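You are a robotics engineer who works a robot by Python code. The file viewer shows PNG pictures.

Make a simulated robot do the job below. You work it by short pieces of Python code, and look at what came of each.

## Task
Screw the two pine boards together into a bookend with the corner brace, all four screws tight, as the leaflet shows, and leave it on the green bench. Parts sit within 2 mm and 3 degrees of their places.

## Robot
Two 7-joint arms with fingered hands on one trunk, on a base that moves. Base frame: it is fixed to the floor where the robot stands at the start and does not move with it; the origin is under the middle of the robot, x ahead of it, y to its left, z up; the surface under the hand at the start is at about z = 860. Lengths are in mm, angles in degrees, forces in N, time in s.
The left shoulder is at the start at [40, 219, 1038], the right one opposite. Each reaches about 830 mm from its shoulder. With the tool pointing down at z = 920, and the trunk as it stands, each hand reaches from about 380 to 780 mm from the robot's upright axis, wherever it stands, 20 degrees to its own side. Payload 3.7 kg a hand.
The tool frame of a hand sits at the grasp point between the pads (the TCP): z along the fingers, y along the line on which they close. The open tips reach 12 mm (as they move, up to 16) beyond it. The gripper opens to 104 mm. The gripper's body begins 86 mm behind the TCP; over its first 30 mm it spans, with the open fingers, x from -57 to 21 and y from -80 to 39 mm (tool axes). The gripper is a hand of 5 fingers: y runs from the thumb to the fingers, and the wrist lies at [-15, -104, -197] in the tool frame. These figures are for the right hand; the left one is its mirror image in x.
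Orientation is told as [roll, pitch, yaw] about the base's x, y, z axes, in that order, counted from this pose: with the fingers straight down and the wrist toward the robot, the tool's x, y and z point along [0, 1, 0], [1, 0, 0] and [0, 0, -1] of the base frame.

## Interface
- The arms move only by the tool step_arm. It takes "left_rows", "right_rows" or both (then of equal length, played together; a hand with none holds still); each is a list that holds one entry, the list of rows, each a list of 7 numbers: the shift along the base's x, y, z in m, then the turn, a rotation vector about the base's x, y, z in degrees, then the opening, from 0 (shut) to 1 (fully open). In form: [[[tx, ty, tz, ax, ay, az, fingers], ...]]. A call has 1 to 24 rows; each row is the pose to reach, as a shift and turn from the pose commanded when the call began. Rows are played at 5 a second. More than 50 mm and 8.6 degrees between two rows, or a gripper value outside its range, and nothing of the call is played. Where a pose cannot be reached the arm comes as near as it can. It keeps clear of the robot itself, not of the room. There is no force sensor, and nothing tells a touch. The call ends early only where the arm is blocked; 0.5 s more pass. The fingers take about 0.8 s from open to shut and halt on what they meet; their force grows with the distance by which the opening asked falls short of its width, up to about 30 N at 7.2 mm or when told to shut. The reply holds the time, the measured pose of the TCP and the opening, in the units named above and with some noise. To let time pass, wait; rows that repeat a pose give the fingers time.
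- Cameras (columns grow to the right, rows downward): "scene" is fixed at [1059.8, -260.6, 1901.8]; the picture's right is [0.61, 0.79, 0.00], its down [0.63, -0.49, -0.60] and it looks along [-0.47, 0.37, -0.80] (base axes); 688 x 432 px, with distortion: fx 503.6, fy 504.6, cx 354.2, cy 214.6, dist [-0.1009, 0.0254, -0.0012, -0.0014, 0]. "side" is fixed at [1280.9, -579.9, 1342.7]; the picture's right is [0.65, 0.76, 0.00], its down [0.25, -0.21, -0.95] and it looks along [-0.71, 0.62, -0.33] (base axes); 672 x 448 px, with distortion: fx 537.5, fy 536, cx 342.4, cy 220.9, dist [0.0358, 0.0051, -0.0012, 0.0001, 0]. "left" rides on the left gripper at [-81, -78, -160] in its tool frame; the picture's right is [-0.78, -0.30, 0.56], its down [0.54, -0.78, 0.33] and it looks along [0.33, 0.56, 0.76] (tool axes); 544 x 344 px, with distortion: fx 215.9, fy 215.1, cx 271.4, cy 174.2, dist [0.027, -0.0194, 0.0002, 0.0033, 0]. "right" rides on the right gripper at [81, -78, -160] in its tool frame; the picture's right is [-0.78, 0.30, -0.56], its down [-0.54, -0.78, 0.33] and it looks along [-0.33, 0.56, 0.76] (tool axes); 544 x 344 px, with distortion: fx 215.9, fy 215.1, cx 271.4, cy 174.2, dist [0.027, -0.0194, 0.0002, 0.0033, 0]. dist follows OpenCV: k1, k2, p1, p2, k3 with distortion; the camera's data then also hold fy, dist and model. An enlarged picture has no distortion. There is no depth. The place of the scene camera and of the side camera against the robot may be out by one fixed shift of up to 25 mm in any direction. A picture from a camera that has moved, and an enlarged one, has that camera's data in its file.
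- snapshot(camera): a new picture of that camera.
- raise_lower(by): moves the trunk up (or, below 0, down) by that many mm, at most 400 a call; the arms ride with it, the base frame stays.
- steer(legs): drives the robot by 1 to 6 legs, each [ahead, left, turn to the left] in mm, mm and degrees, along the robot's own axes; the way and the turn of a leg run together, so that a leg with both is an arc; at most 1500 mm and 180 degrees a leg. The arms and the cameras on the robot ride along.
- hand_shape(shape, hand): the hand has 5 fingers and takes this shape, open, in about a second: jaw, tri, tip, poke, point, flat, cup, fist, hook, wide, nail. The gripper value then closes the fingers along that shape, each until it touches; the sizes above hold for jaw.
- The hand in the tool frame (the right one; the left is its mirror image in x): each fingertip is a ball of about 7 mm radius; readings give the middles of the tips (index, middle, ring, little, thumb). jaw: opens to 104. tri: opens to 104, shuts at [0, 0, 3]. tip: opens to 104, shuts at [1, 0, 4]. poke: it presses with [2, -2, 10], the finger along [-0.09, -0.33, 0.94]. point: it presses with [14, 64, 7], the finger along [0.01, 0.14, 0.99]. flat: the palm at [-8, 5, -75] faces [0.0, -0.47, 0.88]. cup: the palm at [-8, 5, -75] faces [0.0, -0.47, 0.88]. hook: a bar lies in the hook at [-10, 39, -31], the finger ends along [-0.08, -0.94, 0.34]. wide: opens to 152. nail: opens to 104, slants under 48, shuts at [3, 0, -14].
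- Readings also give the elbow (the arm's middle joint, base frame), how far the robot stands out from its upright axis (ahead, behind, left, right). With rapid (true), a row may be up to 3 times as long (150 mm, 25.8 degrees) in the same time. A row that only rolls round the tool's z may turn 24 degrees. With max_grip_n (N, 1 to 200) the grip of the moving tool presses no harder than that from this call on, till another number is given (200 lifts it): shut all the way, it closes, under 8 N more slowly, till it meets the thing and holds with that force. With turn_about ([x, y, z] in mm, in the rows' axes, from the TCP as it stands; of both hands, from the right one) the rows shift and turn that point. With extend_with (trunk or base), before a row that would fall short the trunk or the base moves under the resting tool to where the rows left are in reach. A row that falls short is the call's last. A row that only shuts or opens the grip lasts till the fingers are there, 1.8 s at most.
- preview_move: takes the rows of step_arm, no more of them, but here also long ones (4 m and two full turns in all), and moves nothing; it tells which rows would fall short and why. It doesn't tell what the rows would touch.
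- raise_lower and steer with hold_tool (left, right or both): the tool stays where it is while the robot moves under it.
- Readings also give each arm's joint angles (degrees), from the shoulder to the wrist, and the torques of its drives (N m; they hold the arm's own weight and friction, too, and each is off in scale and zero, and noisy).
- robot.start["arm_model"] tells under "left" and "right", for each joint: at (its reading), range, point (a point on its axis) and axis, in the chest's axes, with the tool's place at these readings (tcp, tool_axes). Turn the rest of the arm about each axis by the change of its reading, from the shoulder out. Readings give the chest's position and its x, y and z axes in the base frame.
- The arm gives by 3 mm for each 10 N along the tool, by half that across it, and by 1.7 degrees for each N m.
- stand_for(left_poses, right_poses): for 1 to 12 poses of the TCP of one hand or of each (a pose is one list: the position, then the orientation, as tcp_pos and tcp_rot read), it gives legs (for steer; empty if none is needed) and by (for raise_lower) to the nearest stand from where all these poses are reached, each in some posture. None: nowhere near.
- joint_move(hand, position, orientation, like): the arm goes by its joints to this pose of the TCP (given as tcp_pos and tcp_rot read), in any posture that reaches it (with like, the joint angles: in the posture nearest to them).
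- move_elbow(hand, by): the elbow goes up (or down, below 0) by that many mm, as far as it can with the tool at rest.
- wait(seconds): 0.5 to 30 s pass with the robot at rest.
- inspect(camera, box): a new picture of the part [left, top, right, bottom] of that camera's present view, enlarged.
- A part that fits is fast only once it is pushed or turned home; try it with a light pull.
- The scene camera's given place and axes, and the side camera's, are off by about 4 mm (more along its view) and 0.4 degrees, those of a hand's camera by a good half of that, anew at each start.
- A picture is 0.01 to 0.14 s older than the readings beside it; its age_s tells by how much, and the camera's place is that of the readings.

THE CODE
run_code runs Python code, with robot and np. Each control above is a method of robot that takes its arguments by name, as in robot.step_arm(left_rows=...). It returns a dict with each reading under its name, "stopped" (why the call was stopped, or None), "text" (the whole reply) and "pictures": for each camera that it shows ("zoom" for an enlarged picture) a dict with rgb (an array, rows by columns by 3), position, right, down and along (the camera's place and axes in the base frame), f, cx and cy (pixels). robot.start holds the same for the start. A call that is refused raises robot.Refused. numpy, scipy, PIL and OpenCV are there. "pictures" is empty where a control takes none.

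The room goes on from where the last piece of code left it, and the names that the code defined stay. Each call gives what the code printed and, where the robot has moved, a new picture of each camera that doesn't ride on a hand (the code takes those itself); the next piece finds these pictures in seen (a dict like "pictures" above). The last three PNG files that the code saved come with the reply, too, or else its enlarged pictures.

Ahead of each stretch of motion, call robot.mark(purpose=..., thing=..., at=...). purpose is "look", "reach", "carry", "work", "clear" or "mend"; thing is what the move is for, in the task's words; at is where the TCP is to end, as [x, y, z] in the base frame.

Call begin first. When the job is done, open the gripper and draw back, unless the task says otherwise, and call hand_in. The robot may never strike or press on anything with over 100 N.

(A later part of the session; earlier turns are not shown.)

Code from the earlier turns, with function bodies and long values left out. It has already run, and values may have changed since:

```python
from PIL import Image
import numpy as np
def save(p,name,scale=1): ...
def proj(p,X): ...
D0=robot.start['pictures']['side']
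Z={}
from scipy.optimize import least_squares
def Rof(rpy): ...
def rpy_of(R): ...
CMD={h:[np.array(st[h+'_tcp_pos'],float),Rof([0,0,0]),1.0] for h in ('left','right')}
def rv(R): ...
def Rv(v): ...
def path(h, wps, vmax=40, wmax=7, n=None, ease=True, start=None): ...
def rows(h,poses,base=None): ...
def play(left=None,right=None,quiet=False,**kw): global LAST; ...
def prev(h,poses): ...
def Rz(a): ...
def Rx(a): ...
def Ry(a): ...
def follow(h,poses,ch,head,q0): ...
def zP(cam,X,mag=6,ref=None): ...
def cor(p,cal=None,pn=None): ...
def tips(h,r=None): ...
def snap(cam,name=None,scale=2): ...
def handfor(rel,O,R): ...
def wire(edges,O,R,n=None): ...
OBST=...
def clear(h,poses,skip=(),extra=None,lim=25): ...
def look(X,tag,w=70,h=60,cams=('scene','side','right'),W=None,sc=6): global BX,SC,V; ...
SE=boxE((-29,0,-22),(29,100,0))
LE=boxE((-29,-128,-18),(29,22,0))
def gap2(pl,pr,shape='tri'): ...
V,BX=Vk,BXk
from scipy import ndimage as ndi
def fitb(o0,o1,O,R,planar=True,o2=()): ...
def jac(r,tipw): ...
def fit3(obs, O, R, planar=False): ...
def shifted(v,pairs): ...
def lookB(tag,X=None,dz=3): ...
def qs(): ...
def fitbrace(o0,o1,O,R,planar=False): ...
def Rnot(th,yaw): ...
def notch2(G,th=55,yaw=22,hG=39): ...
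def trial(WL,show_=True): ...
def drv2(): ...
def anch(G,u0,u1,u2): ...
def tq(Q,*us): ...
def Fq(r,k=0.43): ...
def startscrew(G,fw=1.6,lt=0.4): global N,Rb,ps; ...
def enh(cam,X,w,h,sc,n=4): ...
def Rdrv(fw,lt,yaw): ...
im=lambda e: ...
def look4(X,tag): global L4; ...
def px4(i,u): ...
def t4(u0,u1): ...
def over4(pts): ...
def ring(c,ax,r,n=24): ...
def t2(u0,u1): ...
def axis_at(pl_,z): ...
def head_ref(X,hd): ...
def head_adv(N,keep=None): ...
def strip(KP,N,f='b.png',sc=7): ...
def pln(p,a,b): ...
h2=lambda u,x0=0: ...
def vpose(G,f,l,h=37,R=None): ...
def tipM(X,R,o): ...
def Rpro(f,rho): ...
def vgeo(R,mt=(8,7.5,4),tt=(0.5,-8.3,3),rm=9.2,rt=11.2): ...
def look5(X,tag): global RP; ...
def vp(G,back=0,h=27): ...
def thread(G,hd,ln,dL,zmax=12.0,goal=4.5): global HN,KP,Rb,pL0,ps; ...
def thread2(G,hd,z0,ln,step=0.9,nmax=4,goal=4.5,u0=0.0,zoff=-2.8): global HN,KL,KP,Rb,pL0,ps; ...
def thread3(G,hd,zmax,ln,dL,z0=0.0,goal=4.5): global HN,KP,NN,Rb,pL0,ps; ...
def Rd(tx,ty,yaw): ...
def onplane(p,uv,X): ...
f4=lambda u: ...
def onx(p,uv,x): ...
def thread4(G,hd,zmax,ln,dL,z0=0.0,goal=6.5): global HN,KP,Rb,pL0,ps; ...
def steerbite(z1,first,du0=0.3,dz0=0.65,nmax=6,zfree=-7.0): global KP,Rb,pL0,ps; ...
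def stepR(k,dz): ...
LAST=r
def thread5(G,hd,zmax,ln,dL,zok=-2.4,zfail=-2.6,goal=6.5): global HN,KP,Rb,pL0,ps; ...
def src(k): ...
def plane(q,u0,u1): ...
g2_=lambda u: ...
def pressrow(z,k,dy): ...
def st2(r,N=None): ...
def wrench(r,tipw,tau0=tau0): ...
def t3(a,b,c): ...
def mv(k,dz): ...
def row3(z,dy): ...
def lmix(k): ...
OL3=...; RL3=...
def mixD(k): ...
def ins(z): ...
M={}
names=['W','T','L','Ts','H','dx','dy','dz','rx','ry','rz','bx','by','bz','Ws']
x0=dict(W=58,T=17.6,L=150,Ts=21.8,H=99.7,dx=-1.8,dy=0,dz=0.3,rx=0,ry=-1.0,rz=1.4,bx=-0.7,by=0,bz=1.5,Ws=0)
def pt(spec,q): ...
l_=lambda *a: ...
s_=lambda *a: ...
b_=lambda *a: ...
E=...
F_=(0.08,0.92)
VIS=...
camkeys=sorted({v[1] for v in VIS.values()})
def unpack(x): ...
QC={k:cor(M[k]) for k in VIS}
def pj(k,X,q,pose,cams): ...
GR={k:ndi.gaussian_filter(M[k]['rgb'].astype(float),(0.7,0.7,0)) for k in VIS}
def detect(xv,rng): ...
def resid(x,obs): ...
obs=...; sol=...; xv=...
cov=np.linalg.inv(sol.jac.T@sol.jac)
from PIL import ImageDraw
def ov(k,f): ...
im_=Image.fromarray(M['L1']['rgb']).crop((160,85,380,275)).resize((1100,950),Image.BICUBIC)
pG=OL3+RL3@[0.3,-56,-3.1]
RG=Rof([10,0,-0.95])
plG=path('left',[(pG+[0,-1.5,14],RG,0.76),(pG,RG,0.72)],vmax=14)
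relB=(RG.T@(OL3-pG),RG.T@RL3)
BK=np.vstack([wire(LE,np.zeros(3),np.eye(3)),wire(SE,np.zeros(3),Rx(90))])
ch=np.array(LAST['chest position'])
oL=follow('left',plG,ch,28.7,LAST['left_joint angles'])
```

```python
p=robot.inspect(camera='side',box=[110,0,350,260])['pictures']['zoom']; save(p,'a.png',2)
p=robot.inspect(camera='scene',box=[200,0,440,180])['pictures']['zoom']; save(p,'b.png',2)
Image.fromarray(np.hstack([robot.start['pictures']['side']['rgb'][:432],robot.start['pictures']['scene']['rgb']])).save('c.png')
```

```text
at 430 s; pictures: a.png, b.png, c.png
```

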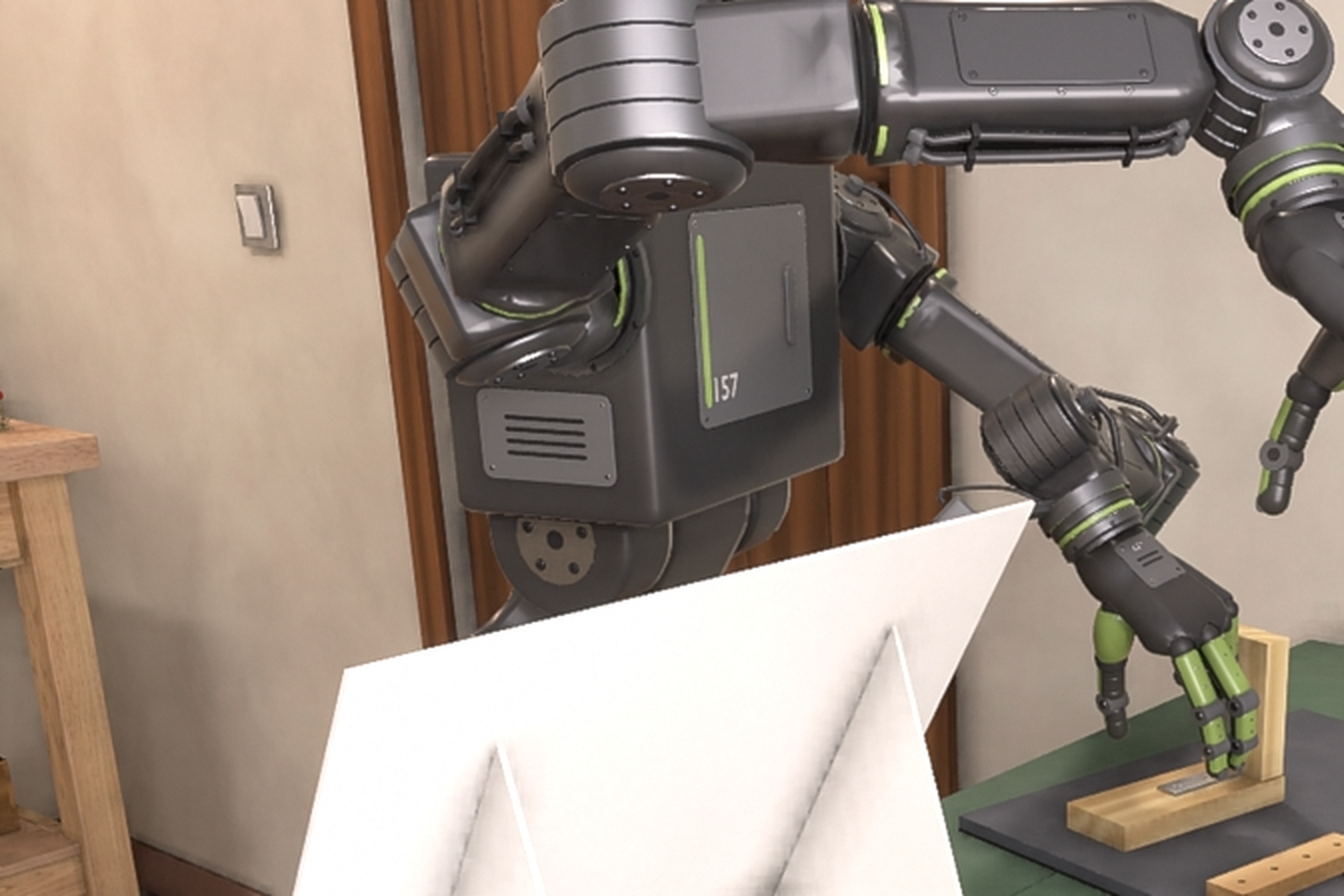

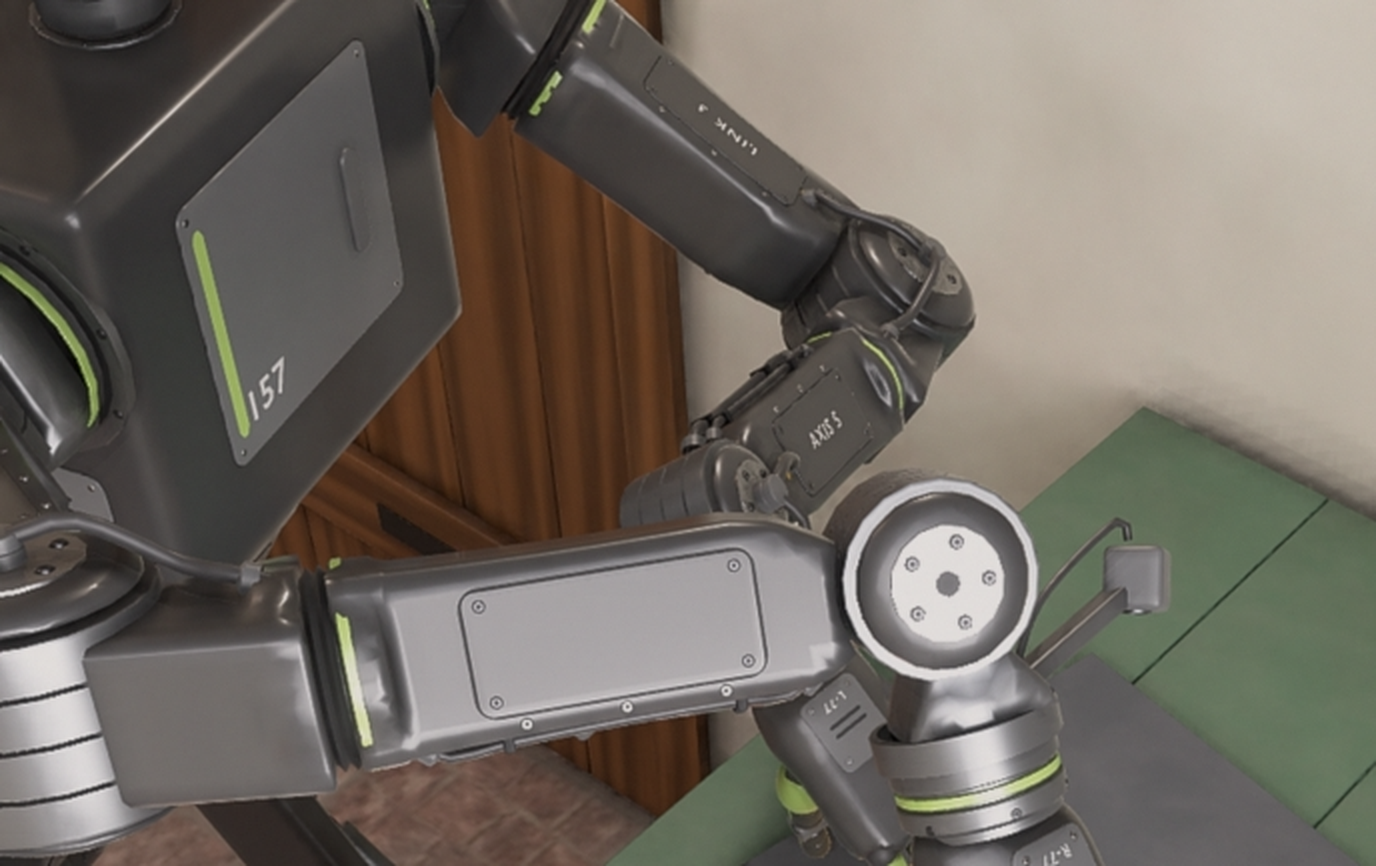

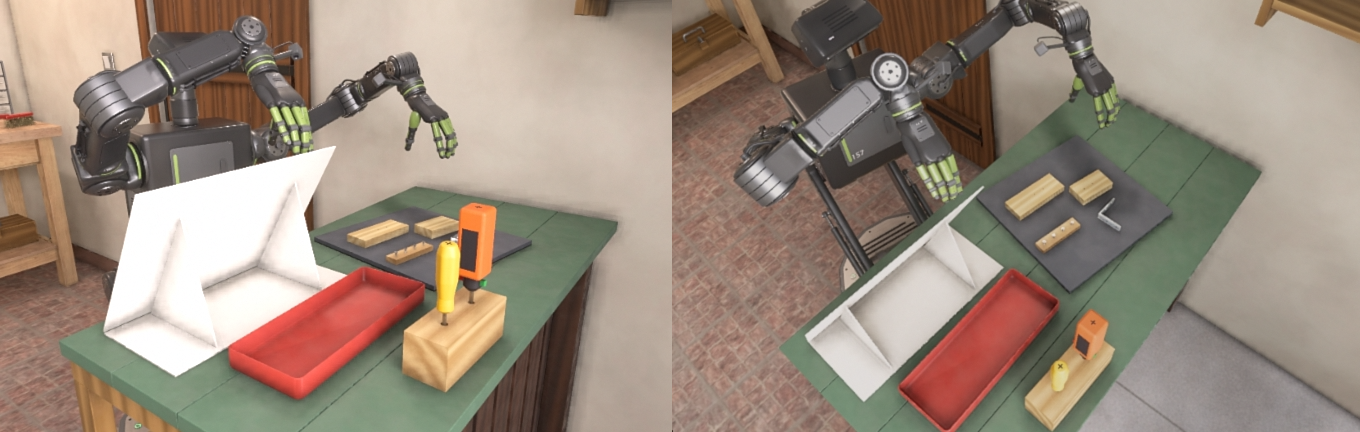

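```python
pG=pG+[0,0,0.3]
plG=path('left',[(pG+[0,-1.5,14],RG,0.76),(pG,RG,0.72)],vmax=14)+[(pG,RG,0.55),(pG,RG,0.36)]
robot.mark(purpose='reach',thing='bookend, by its long board',at=[float(v) for v in pG])
r=play(left=plG); print(r['left_fingertips'],np.round(tips('left'),1))
a=zP('side',OL3+[0,-35,40],5,D0); save(a,'a.png',2)
b=zP('left',OL3+[0,-55,0],2); save(b,'b.png',2)
```

```text
t 433.9 stopped None
left [432.8 259.4 887.3] [10.2, 0.3, -1.1] w 45.8 err [-1.28 -0.72 -0.3 ] [ 0.21  0.3  -0.15] 
   q [51.4, 12.8, -76.3, 106.0, 19.3, -86.8, 48.4] tq [8.5, -2.18, 4.8, 3.12, -0.5, 0.32, -0.13] elb [149.6, 471.7, 1033.8]
[[-8.5, 33.8, 3.6], [8.6, 34.0, 4.3], [24.3, -5.0, -64.1], [36.7, -5.4, -70.2], [0.1, -32.4, 3.3]] [[466.4 251.  882.1]
 [467.  268.  884.4]
 [428.4 272.1 954.7]
 [428.3 283.2 962.9]
 [400.4 260.7 884.2]]
at 434 s; pictures: scene, side, a.png, b.png
```

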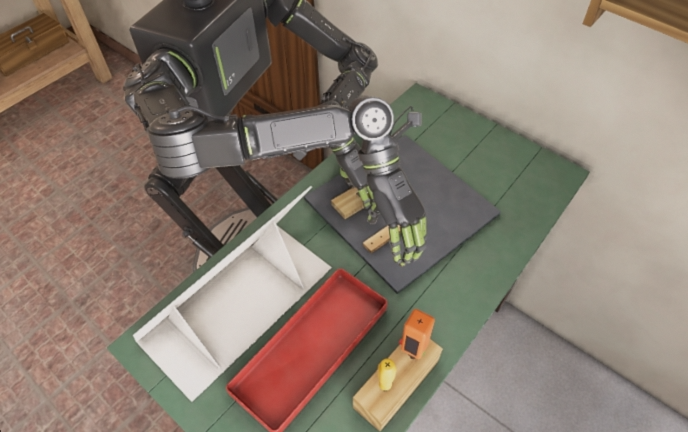

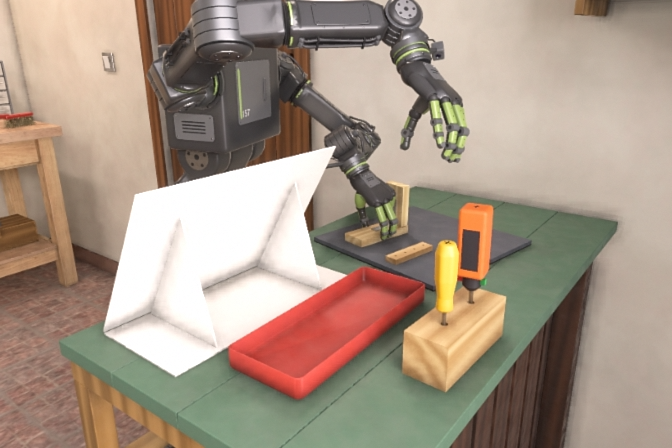

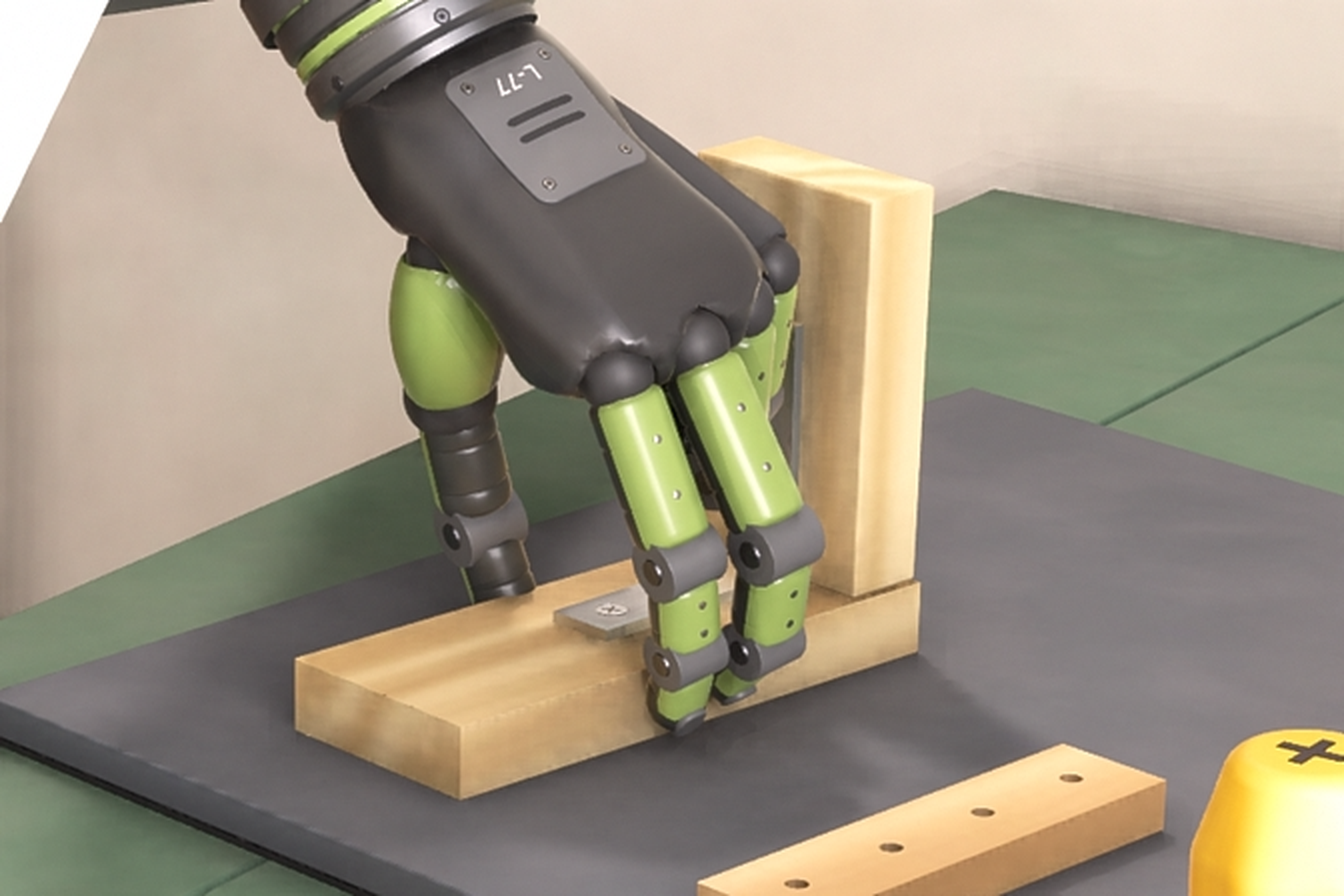

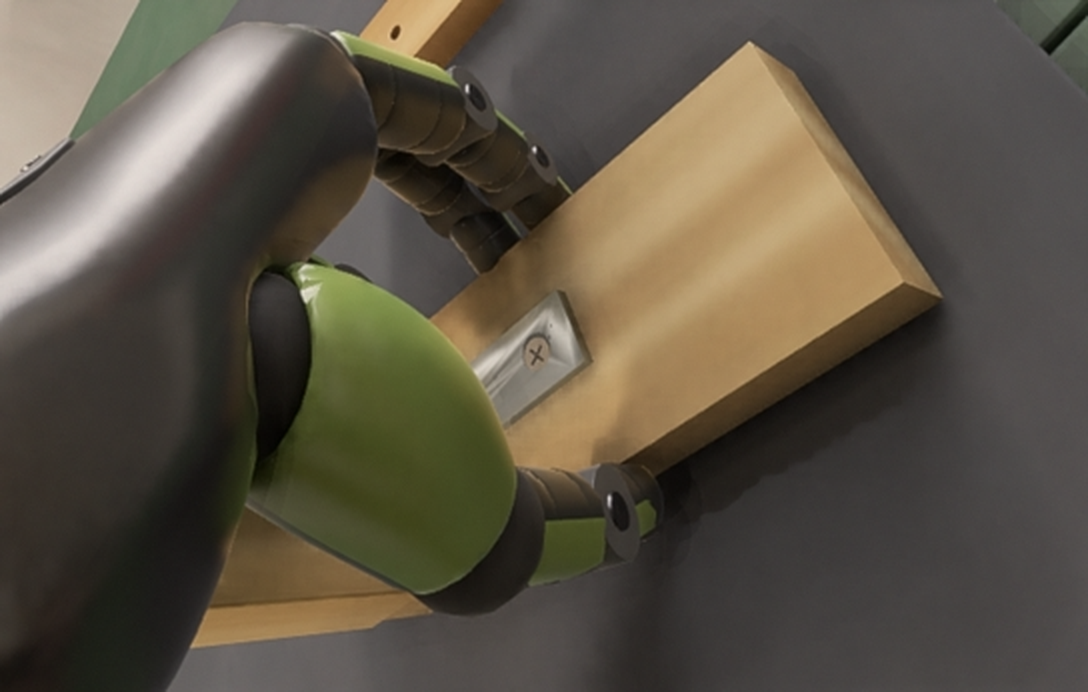

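```python
gB=0.36; relB=(RG.T@(OL3-pG),RG.T@RL3)
dl=78; RF=Rz(-0.95+dl)@Rx(-90); OF=np.array([470,585,861.3+22.3]); pF,RhF=handfor(relB,OF,RF)
def cm(k,kz): return Rz(dl*kz)@RL3@Rx(-90*k)@relB[1].T
ref0=snap('left')
robot.mark(purpose='carry',thing='bookend, onto the green bench',at=[float(v) for v in pF])
r=play(left=[(pG+[0,0,4],RG,gB),(pG+[0,0,13],RG,gB),(pG+[0,1,25],cm(0.02,0.01),gB)]); print(r['left_fingertips'])
ref1=snap('left')
Image.fromarray(np.hstack([ref0['rgb'],ref1['rgb']])).resize((1632,516),Image.BICUBIC).save('b.png')
a=zP('side',OL3+[0,-35,55],5,D0); save(a,'a.png',2)
```

```text
t 434.9 stopped None
left [432.1 263.6 913.5] [8.2, -0.2, -0.6] w 45.6 err [-1.98  2.48  0.9 ] [-0.   -0.2  -0.43] 
   q [52.7, 13.5, -73.3, 108.7, 22.2, -89.0, 48.1] tq [9.76, -1.24, 5.57, 3.39, -0.63, 0.47, -0.14] elb [152.9, 477.4, 1042.8]
[[-8.5, 33.8, 3.6], [8.6, 34.0, 4.3], [25.2, -4.9, -65.2], [36.7, -5.2, -70.9], [0.1, -32.9, 3.4]]
at 435 s; pictures: scene, side, b.png, a.png
```

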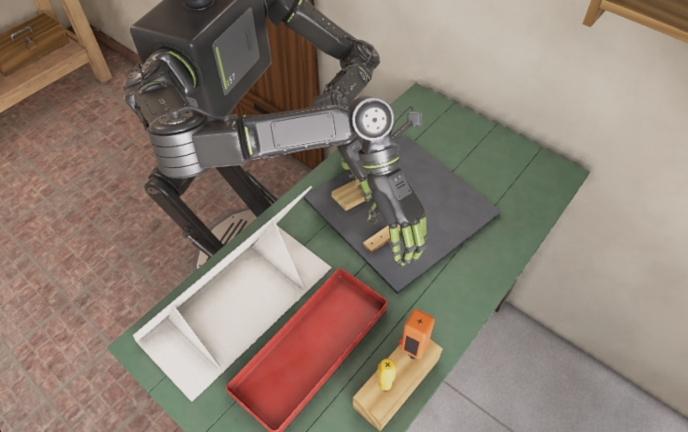

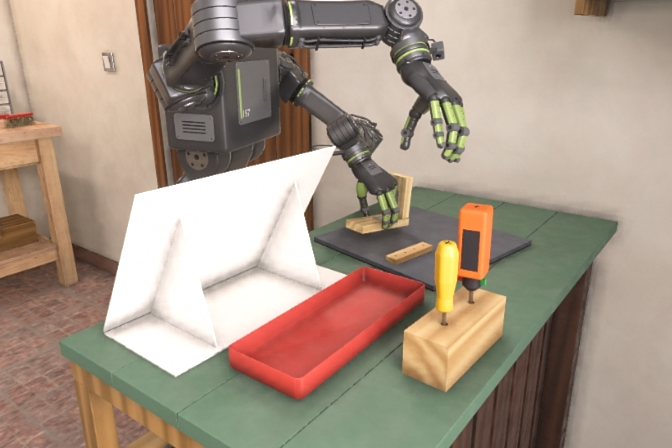

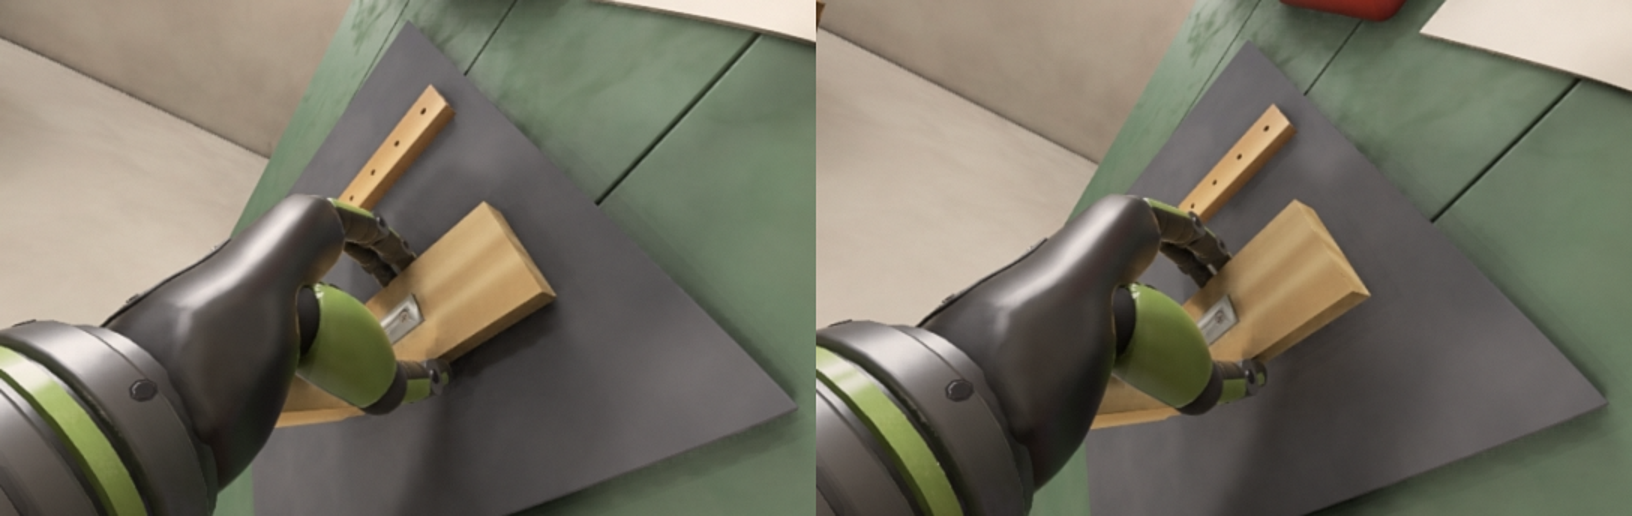

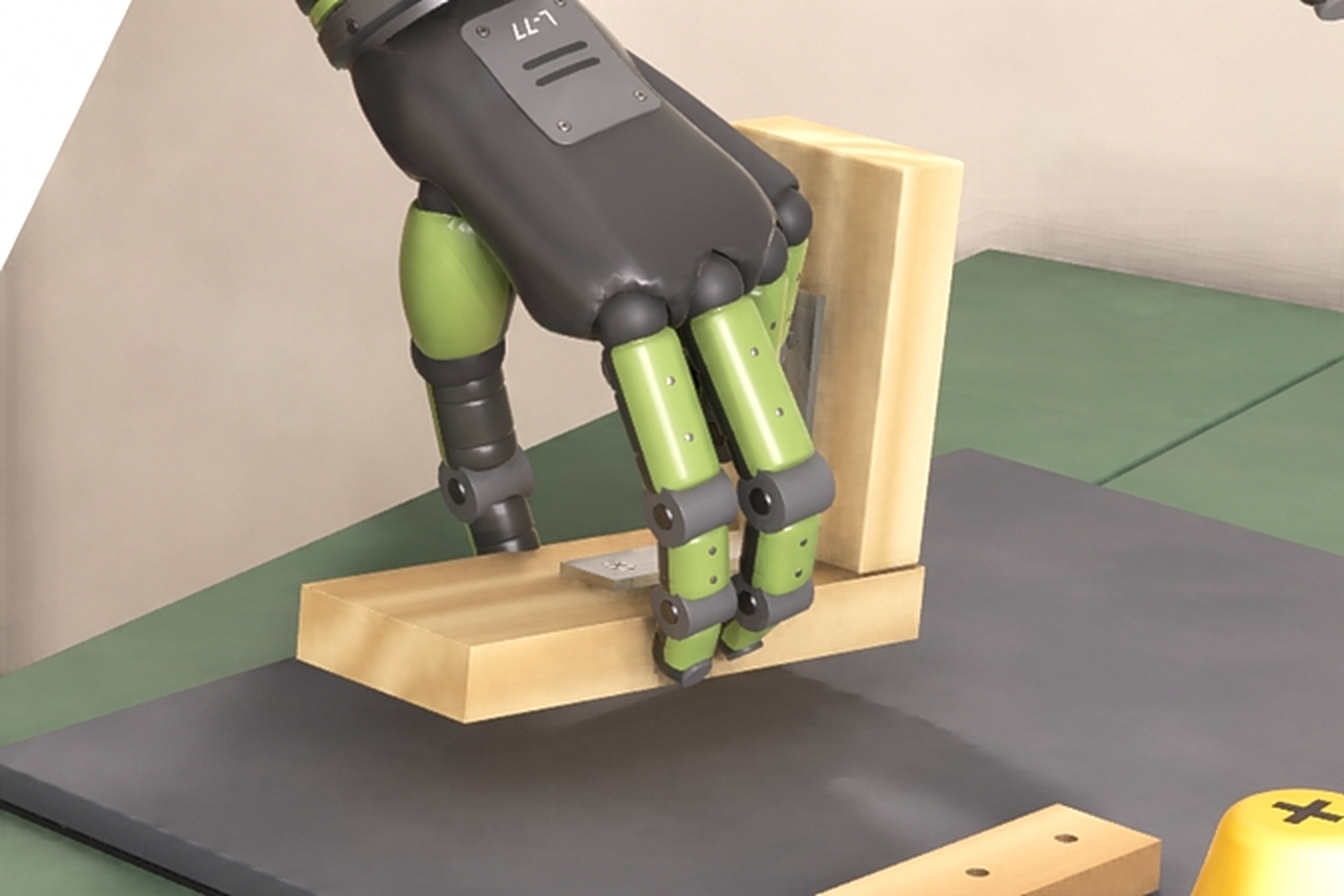

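```python
BKh=relB[0]+BK@relB[1].T
p_s=CMD['left'][0].copy(); Nn=22
w=np.ones(Nn); w[:2]=[0.4,0.8]; w[-3:]=[0.85,0.6,0.3]; ts=np.cumsum(w)/w.sum()
pc=[]
for t in ts:
    k=0.02+0.98*min(1,t/0.93); kz=0.01+0.99*t; R_=cm(k,kz)
    low=(BKh@R_.T)[:,2].min(); hgt=np.interp(t,[0,0.12,0.72,1],[895.5,903,903,882])
    pc.append((np.r_[p_s[:2]+(pF[:2]-p_s[:2])*t,hgt-low],R_,gB))
zz=np.array([p[0][2] for p in pc]); zs=np.convolve(np.r_[p_s[2],zz,zz[-1]],[.25,.5,.25],'valid'); zs[-1]=zz[-1]
pc=[(np.r_[p[0][:2],z],p[1],p[2]) for p,z in zip(pc,zs)]
print(np.round(zs)); print(max(np.linalg.norm(rv(b[1]@a[1].T)) for a,b in zip([CMD['left']]+pc[:-1],pc)))
OBST['table']=(np.array([317,0,861.3]),OBST['table'][1],np.array([0,-420,-100]),np.array([600,720,0]))
clear('left',pc,extra=np.c_[BKh,np.zeros(len(BKh))],skip=('short','long','brace','brace2'),lim=80); gap2(pc,[CMD['right']])
oc=follow('left',pc,ch,28.7,LAST['left_joint angles']); print(np.round(np.array([o[2] for o in oc])[::3]),np.round(oc[-1][0]))
r=prev('left',pc+[(pF,RhF,gB)])
```

```text
[918. 925. 933. 940. 946. 951. 956. 961. 965. 969. 973. 976. 978. 980. 980. 979. 975. 971. 967. 964. 961. 960.]
6.129628584751598
clearance left {'mat': (18.4, 17, [74.17496821007987, -29.30157921700216, 28.513532689293008]), 'table': (20.7, 21, [74.17496821007987, -29.30157921700216, 28.513532689293008]), 'strip': (77.2, 0, [-8.0, 34.72, -14.0])}
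gap (np.float64(246.4), 5, (np.int64(7), np.int64(7)))
[[ 152.  480. 1042.]
 [ 118.  508. 1039.]
 [  74.  529. 1032.]
 [  30.  536. 1020.]
 [  -8.  527. 1003.]
 [ -30.  495.  974.]
 [ -26.  438.  940.]
 [  -7.  410.  930.]] [ 11.  14.  -5.  94.  11. -22.  88.]
every row is in reach
left fingertips at the last pose, as now bent (base frame): [[484.0, 617.0, 948.0], [481.0, 618.0, 930.0], [404.0, 595.0, 927.0], [396.0, 597.0, 916.0], [467.0, 552.0, 939.0]]
at 435 s; pictures: scene, side
```

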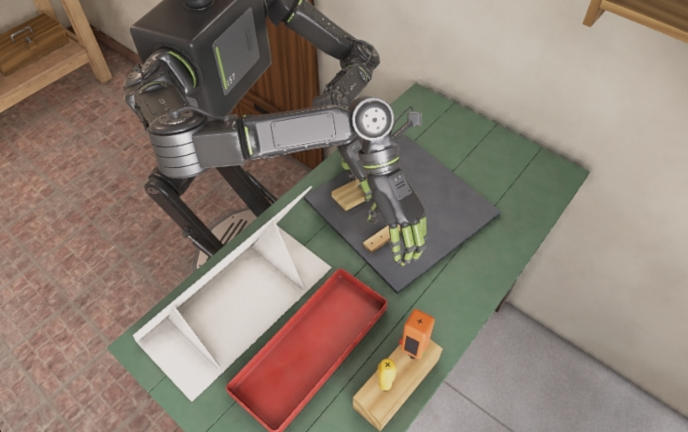

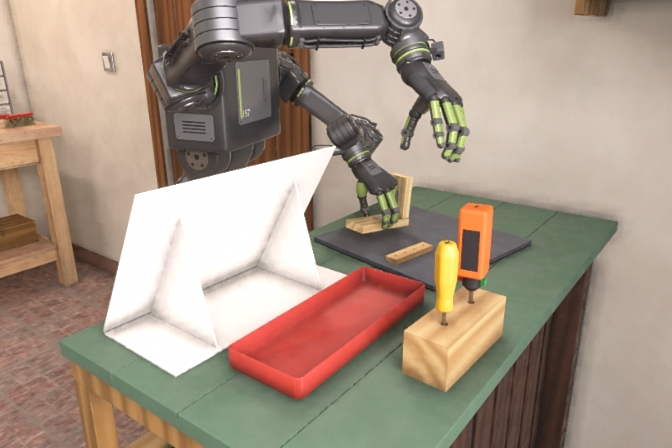

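```python
add=np.interp(np.arange(Nn),[0,8,16,21],[0,2,7,1])
pc=[(p[0]+[0,0,a_],p[1],p[2]) for p,a_ in zip(pc,add)]
r=play(left=pc); print(r['left_fingertips'])
O_=CMD['left'][0]+CMD['left'][1]@relB[0]; R_=CMD['left'][1]@relB[1]
look(O_+R_@[0,-40,35],'fin1',w=200,h=185,cams=('scene','side'),W=None,sc=3)
ref2=snap('left'); Image.fromarray(np.hstack([ref1['rgb'],ref2['rgb']])).resize((1632,516),Image.BICUBIC).save('c.png')
for i in (0,1): print([tuple(int(v) for v in np.round((proj(cor(V[i]),O_+R_@np.array(m))[0]-BX[i][:2]+.5)*3)) for m in [(-29,-128,-18),(29,-128,-18),(-29,22,-18),(29,22,-18),(-30,22,100),(-30,0,100)]])
```

```text
t 439.9 stopped None
left [470.4 584.6 961.1] [-79.9, -0.3, 76.9] w 45.1 err [-2.4  -0.06  0.1 ] [ 0.31  0.03 -0.15] 
   q [10.8, 15.0, -5.7, 95.1, 8.9, -22.1, 90.9] tq [7.91, 2.86, 2.36, 6.4, -0.01, 1.85, -0.13] elb [-13.8, 413.7, 925.8]
[[-8.6, 32.8, 4.2], [7.9, 33.8, 4.5], [24.8, -4.4, -66.2], [36.7, -5.2, -70.9], [1.3, -33.4, 3.1]]
[(731, 389), (1072, 275), (561, 1120), (875, 1008), (172, 647), (189, 547)]
[(735, 73), (1044, 32), (656, 1070), (956, 1013), (157, 865), (165, 732)]
at 440 s; pictures: scene, side, a.png, b.png, c.png
```

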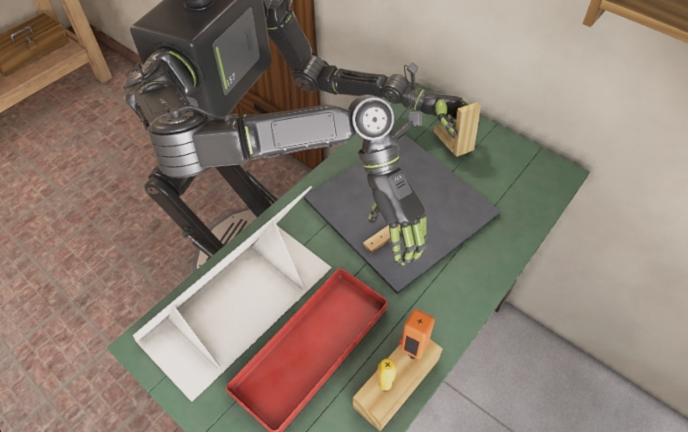

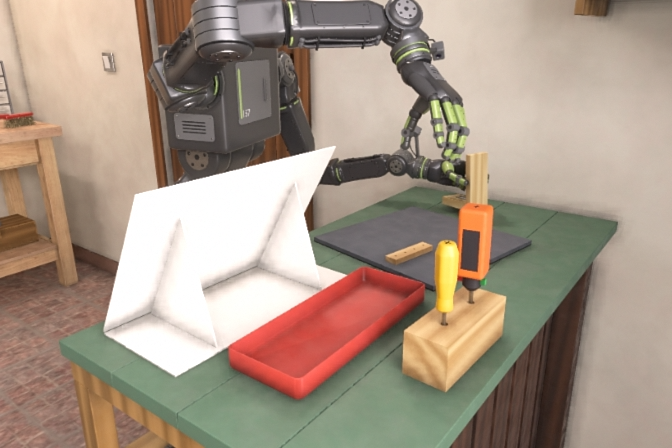

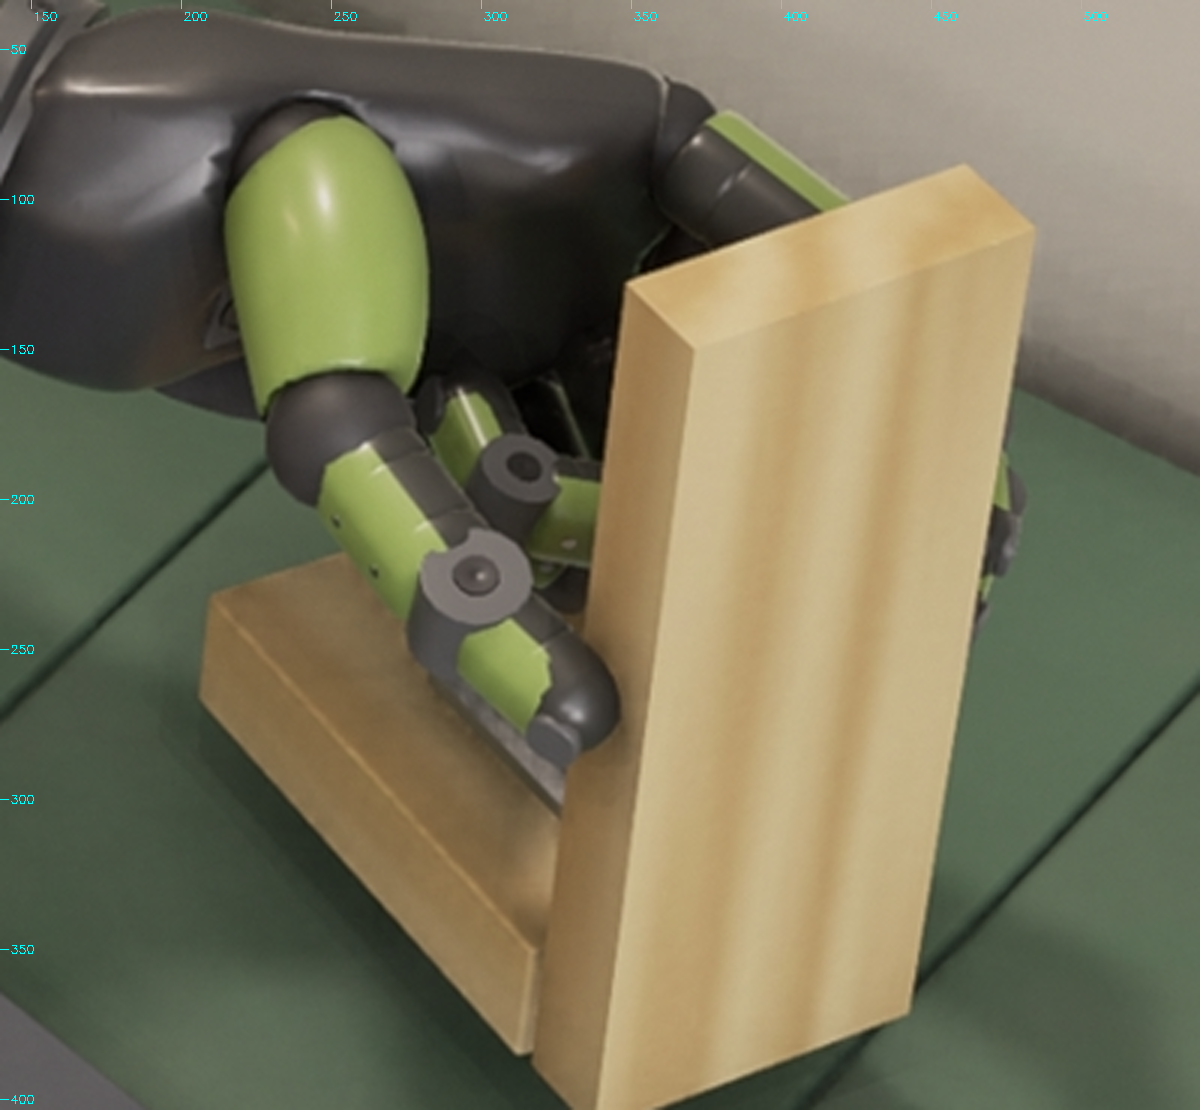

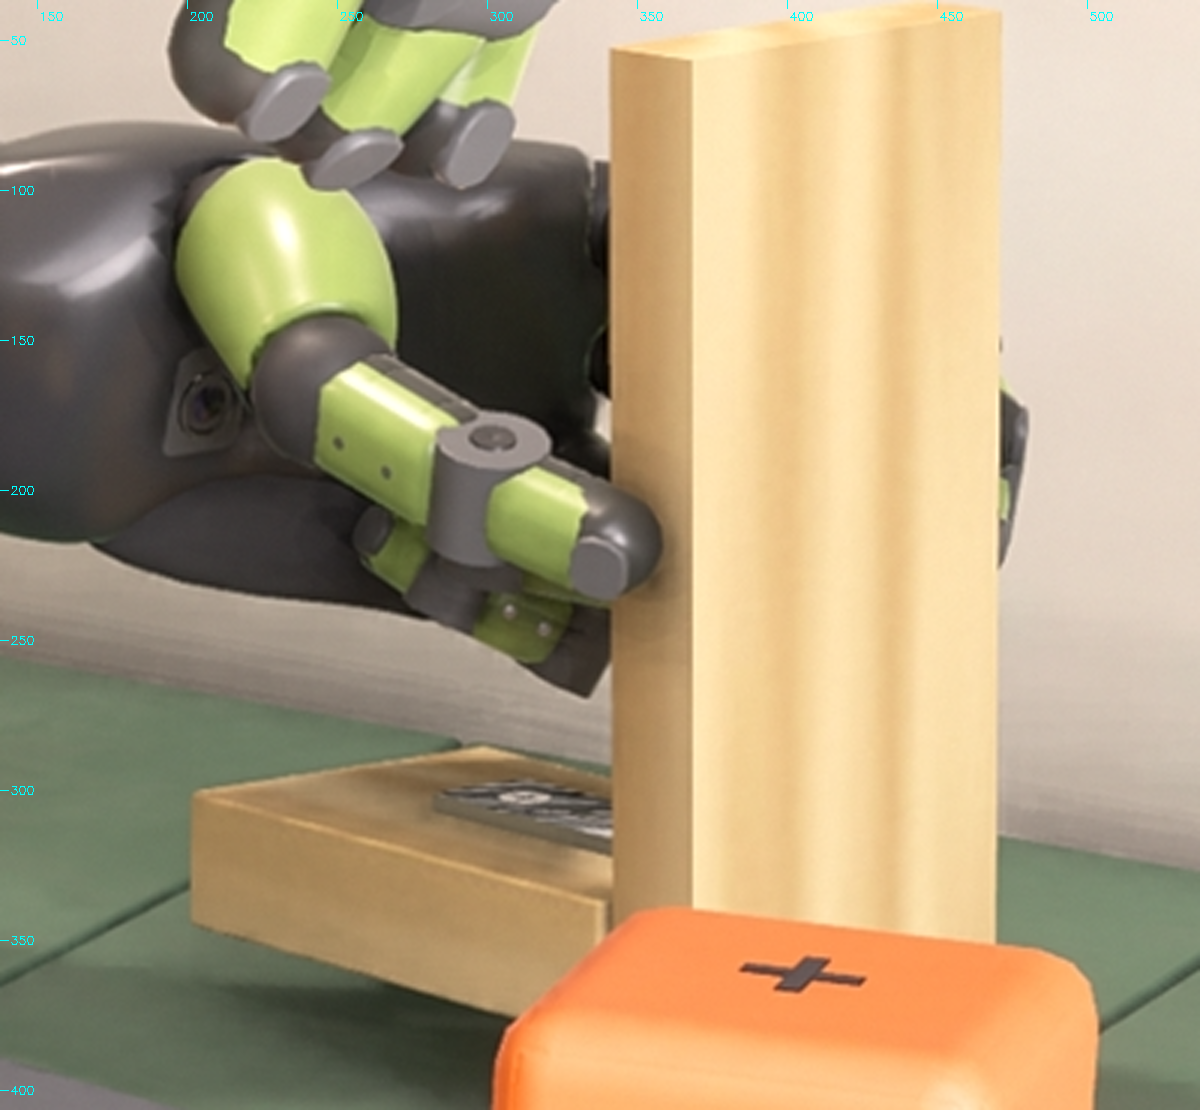

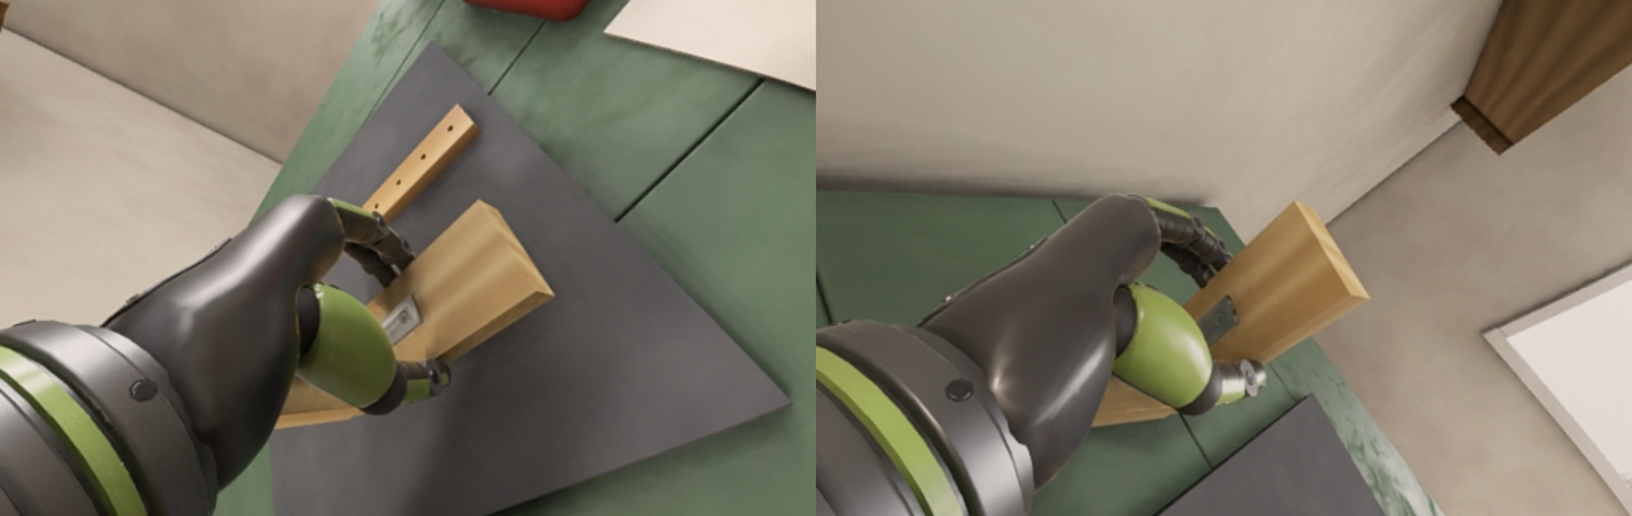

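```python
Of,Rf=fitb([((-29,-128,0),(626,284)),((29,-128,0),(965,165)),((29,-128,-18),(1035,228)),((-29,-128,-18),(695,347)),((29,22,-18),(909,1013)),((-29,22,0),(531,1062)),((-29,-0.9,100.3),(211,596)),((-29.5,20.9,100.3),(199,697)),((-31.2,20.9,1),(517,1055))],
 [((-29,-128,0),(610,49)),((-29,-128,-18),(692,60)),((29,-128,-18),(1002,11)),((-29,-0.9,100.3),(194,793)),((-29.5,20.9,100.3),(191,920)),((29,0.4,99.3),(485,746))],O_,R_,planar=False)
print(O_,np.round(rv(Rf@R_.T),2)); FOOT=np.array([(-29,22,-18),(29,22,-18),(-29.5,20.9,100.3),(28.5,22.2,99.3)]); print(np.round(Of+FOOT@Rf.T,1))
```

```text
res [ 0.3 -0.8  0.4 -0.4  0.7  0.3  0.2  0.5  0.  -0.2  0.2  0.1 -0.1 -0.9  0.2  0.8 -0.   0.9 -0.6 -0.2 -0.4  0.1 -0.5  0.5 -0.9 -0.8 -0.1  1.9  0.4 -0.7]
[473.13 587.13 904.4 ] [-95.35  -1.15  77.01]
[470. 585. 905.] [-0.08 -5.47 -0.09]
[[486.2 554.8 883.6]
 [499.2 611.3 884.8]
 [371.2 581.  873.6]
 [385.4 637.3 873.6]]
at 440 s; pictures: none, as the robot has not moved
```

```python
pq,Rq,_=CMD['left']; Q=Ry(5.0)
ft=pq+(Of+FOOT@Rf.T-pq)@Q.T; print(np.round(ft,1))
dz=ft[:,2].mean()-860.0
pl=[(pq+[0,0,-dz*a_],Ry(5.0*k)@Rq,gB) for a_,k in ((0.15,0.35),(0.45,0.8),(0.72,1),(0.9,1),(1.0,1))]
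clear('left',pl,skip=('short','long','brace','brace2'),lim=60)
tq0=LAST['left_joint torques']
r=play(left=pl); print(tq0,r['left_fingertips'])
look(Of+Rf@[0,-30,35]+[0,0,-dz],'fin2',w=200,h=185,cams=('scene','side'),W=None,sc=3)
ref3=snap('left'); Image.fromarray(np.hstack([ref2['rgb'],ref3['rgb']])).resize((1632,516),Image.BICUBIC).save('c.png')
```

```text
[[479.4 554.8 882.7]
 [492.5 611.3 882.7]
 [364.  581.  882.8]
 [378.1 637.3 881.6]]
clearance left {'table': (38.7, 4, [42.0, 16.0, -52.0]), 'mat': (55.5, 4, [15.0, -55.0, -140.0])}
t 441.3 stopped None
left [472.4 584.8 939.5] [-75.1, 1.1, 77.0] w 45.0 err [-0.4   0.14  0.97] [ 0.02  0.02 -0.1 ] 
   q [11.4, 16.0, -7.2, 94.2, 7.8, -26.0, 91.5] tq [7.67, 3.54, 2.06, 6.11, 0.0, 1.56, -0.1] elb [-11.1, 418.4, 931.5]
[7.91, 2.86, 2.36, 6.4, -0.01, 1.85, -0.13] [[-10.0, 34.4, 3.9], [7.6, 33.1, 4.2], [24.8, -4.4, -66.2], [36.7, -5.2, -70.9], [-2.3, -32.8, 2.9]]
at 441 s; pictures: scene, side, a.png, b.png, c.png
```

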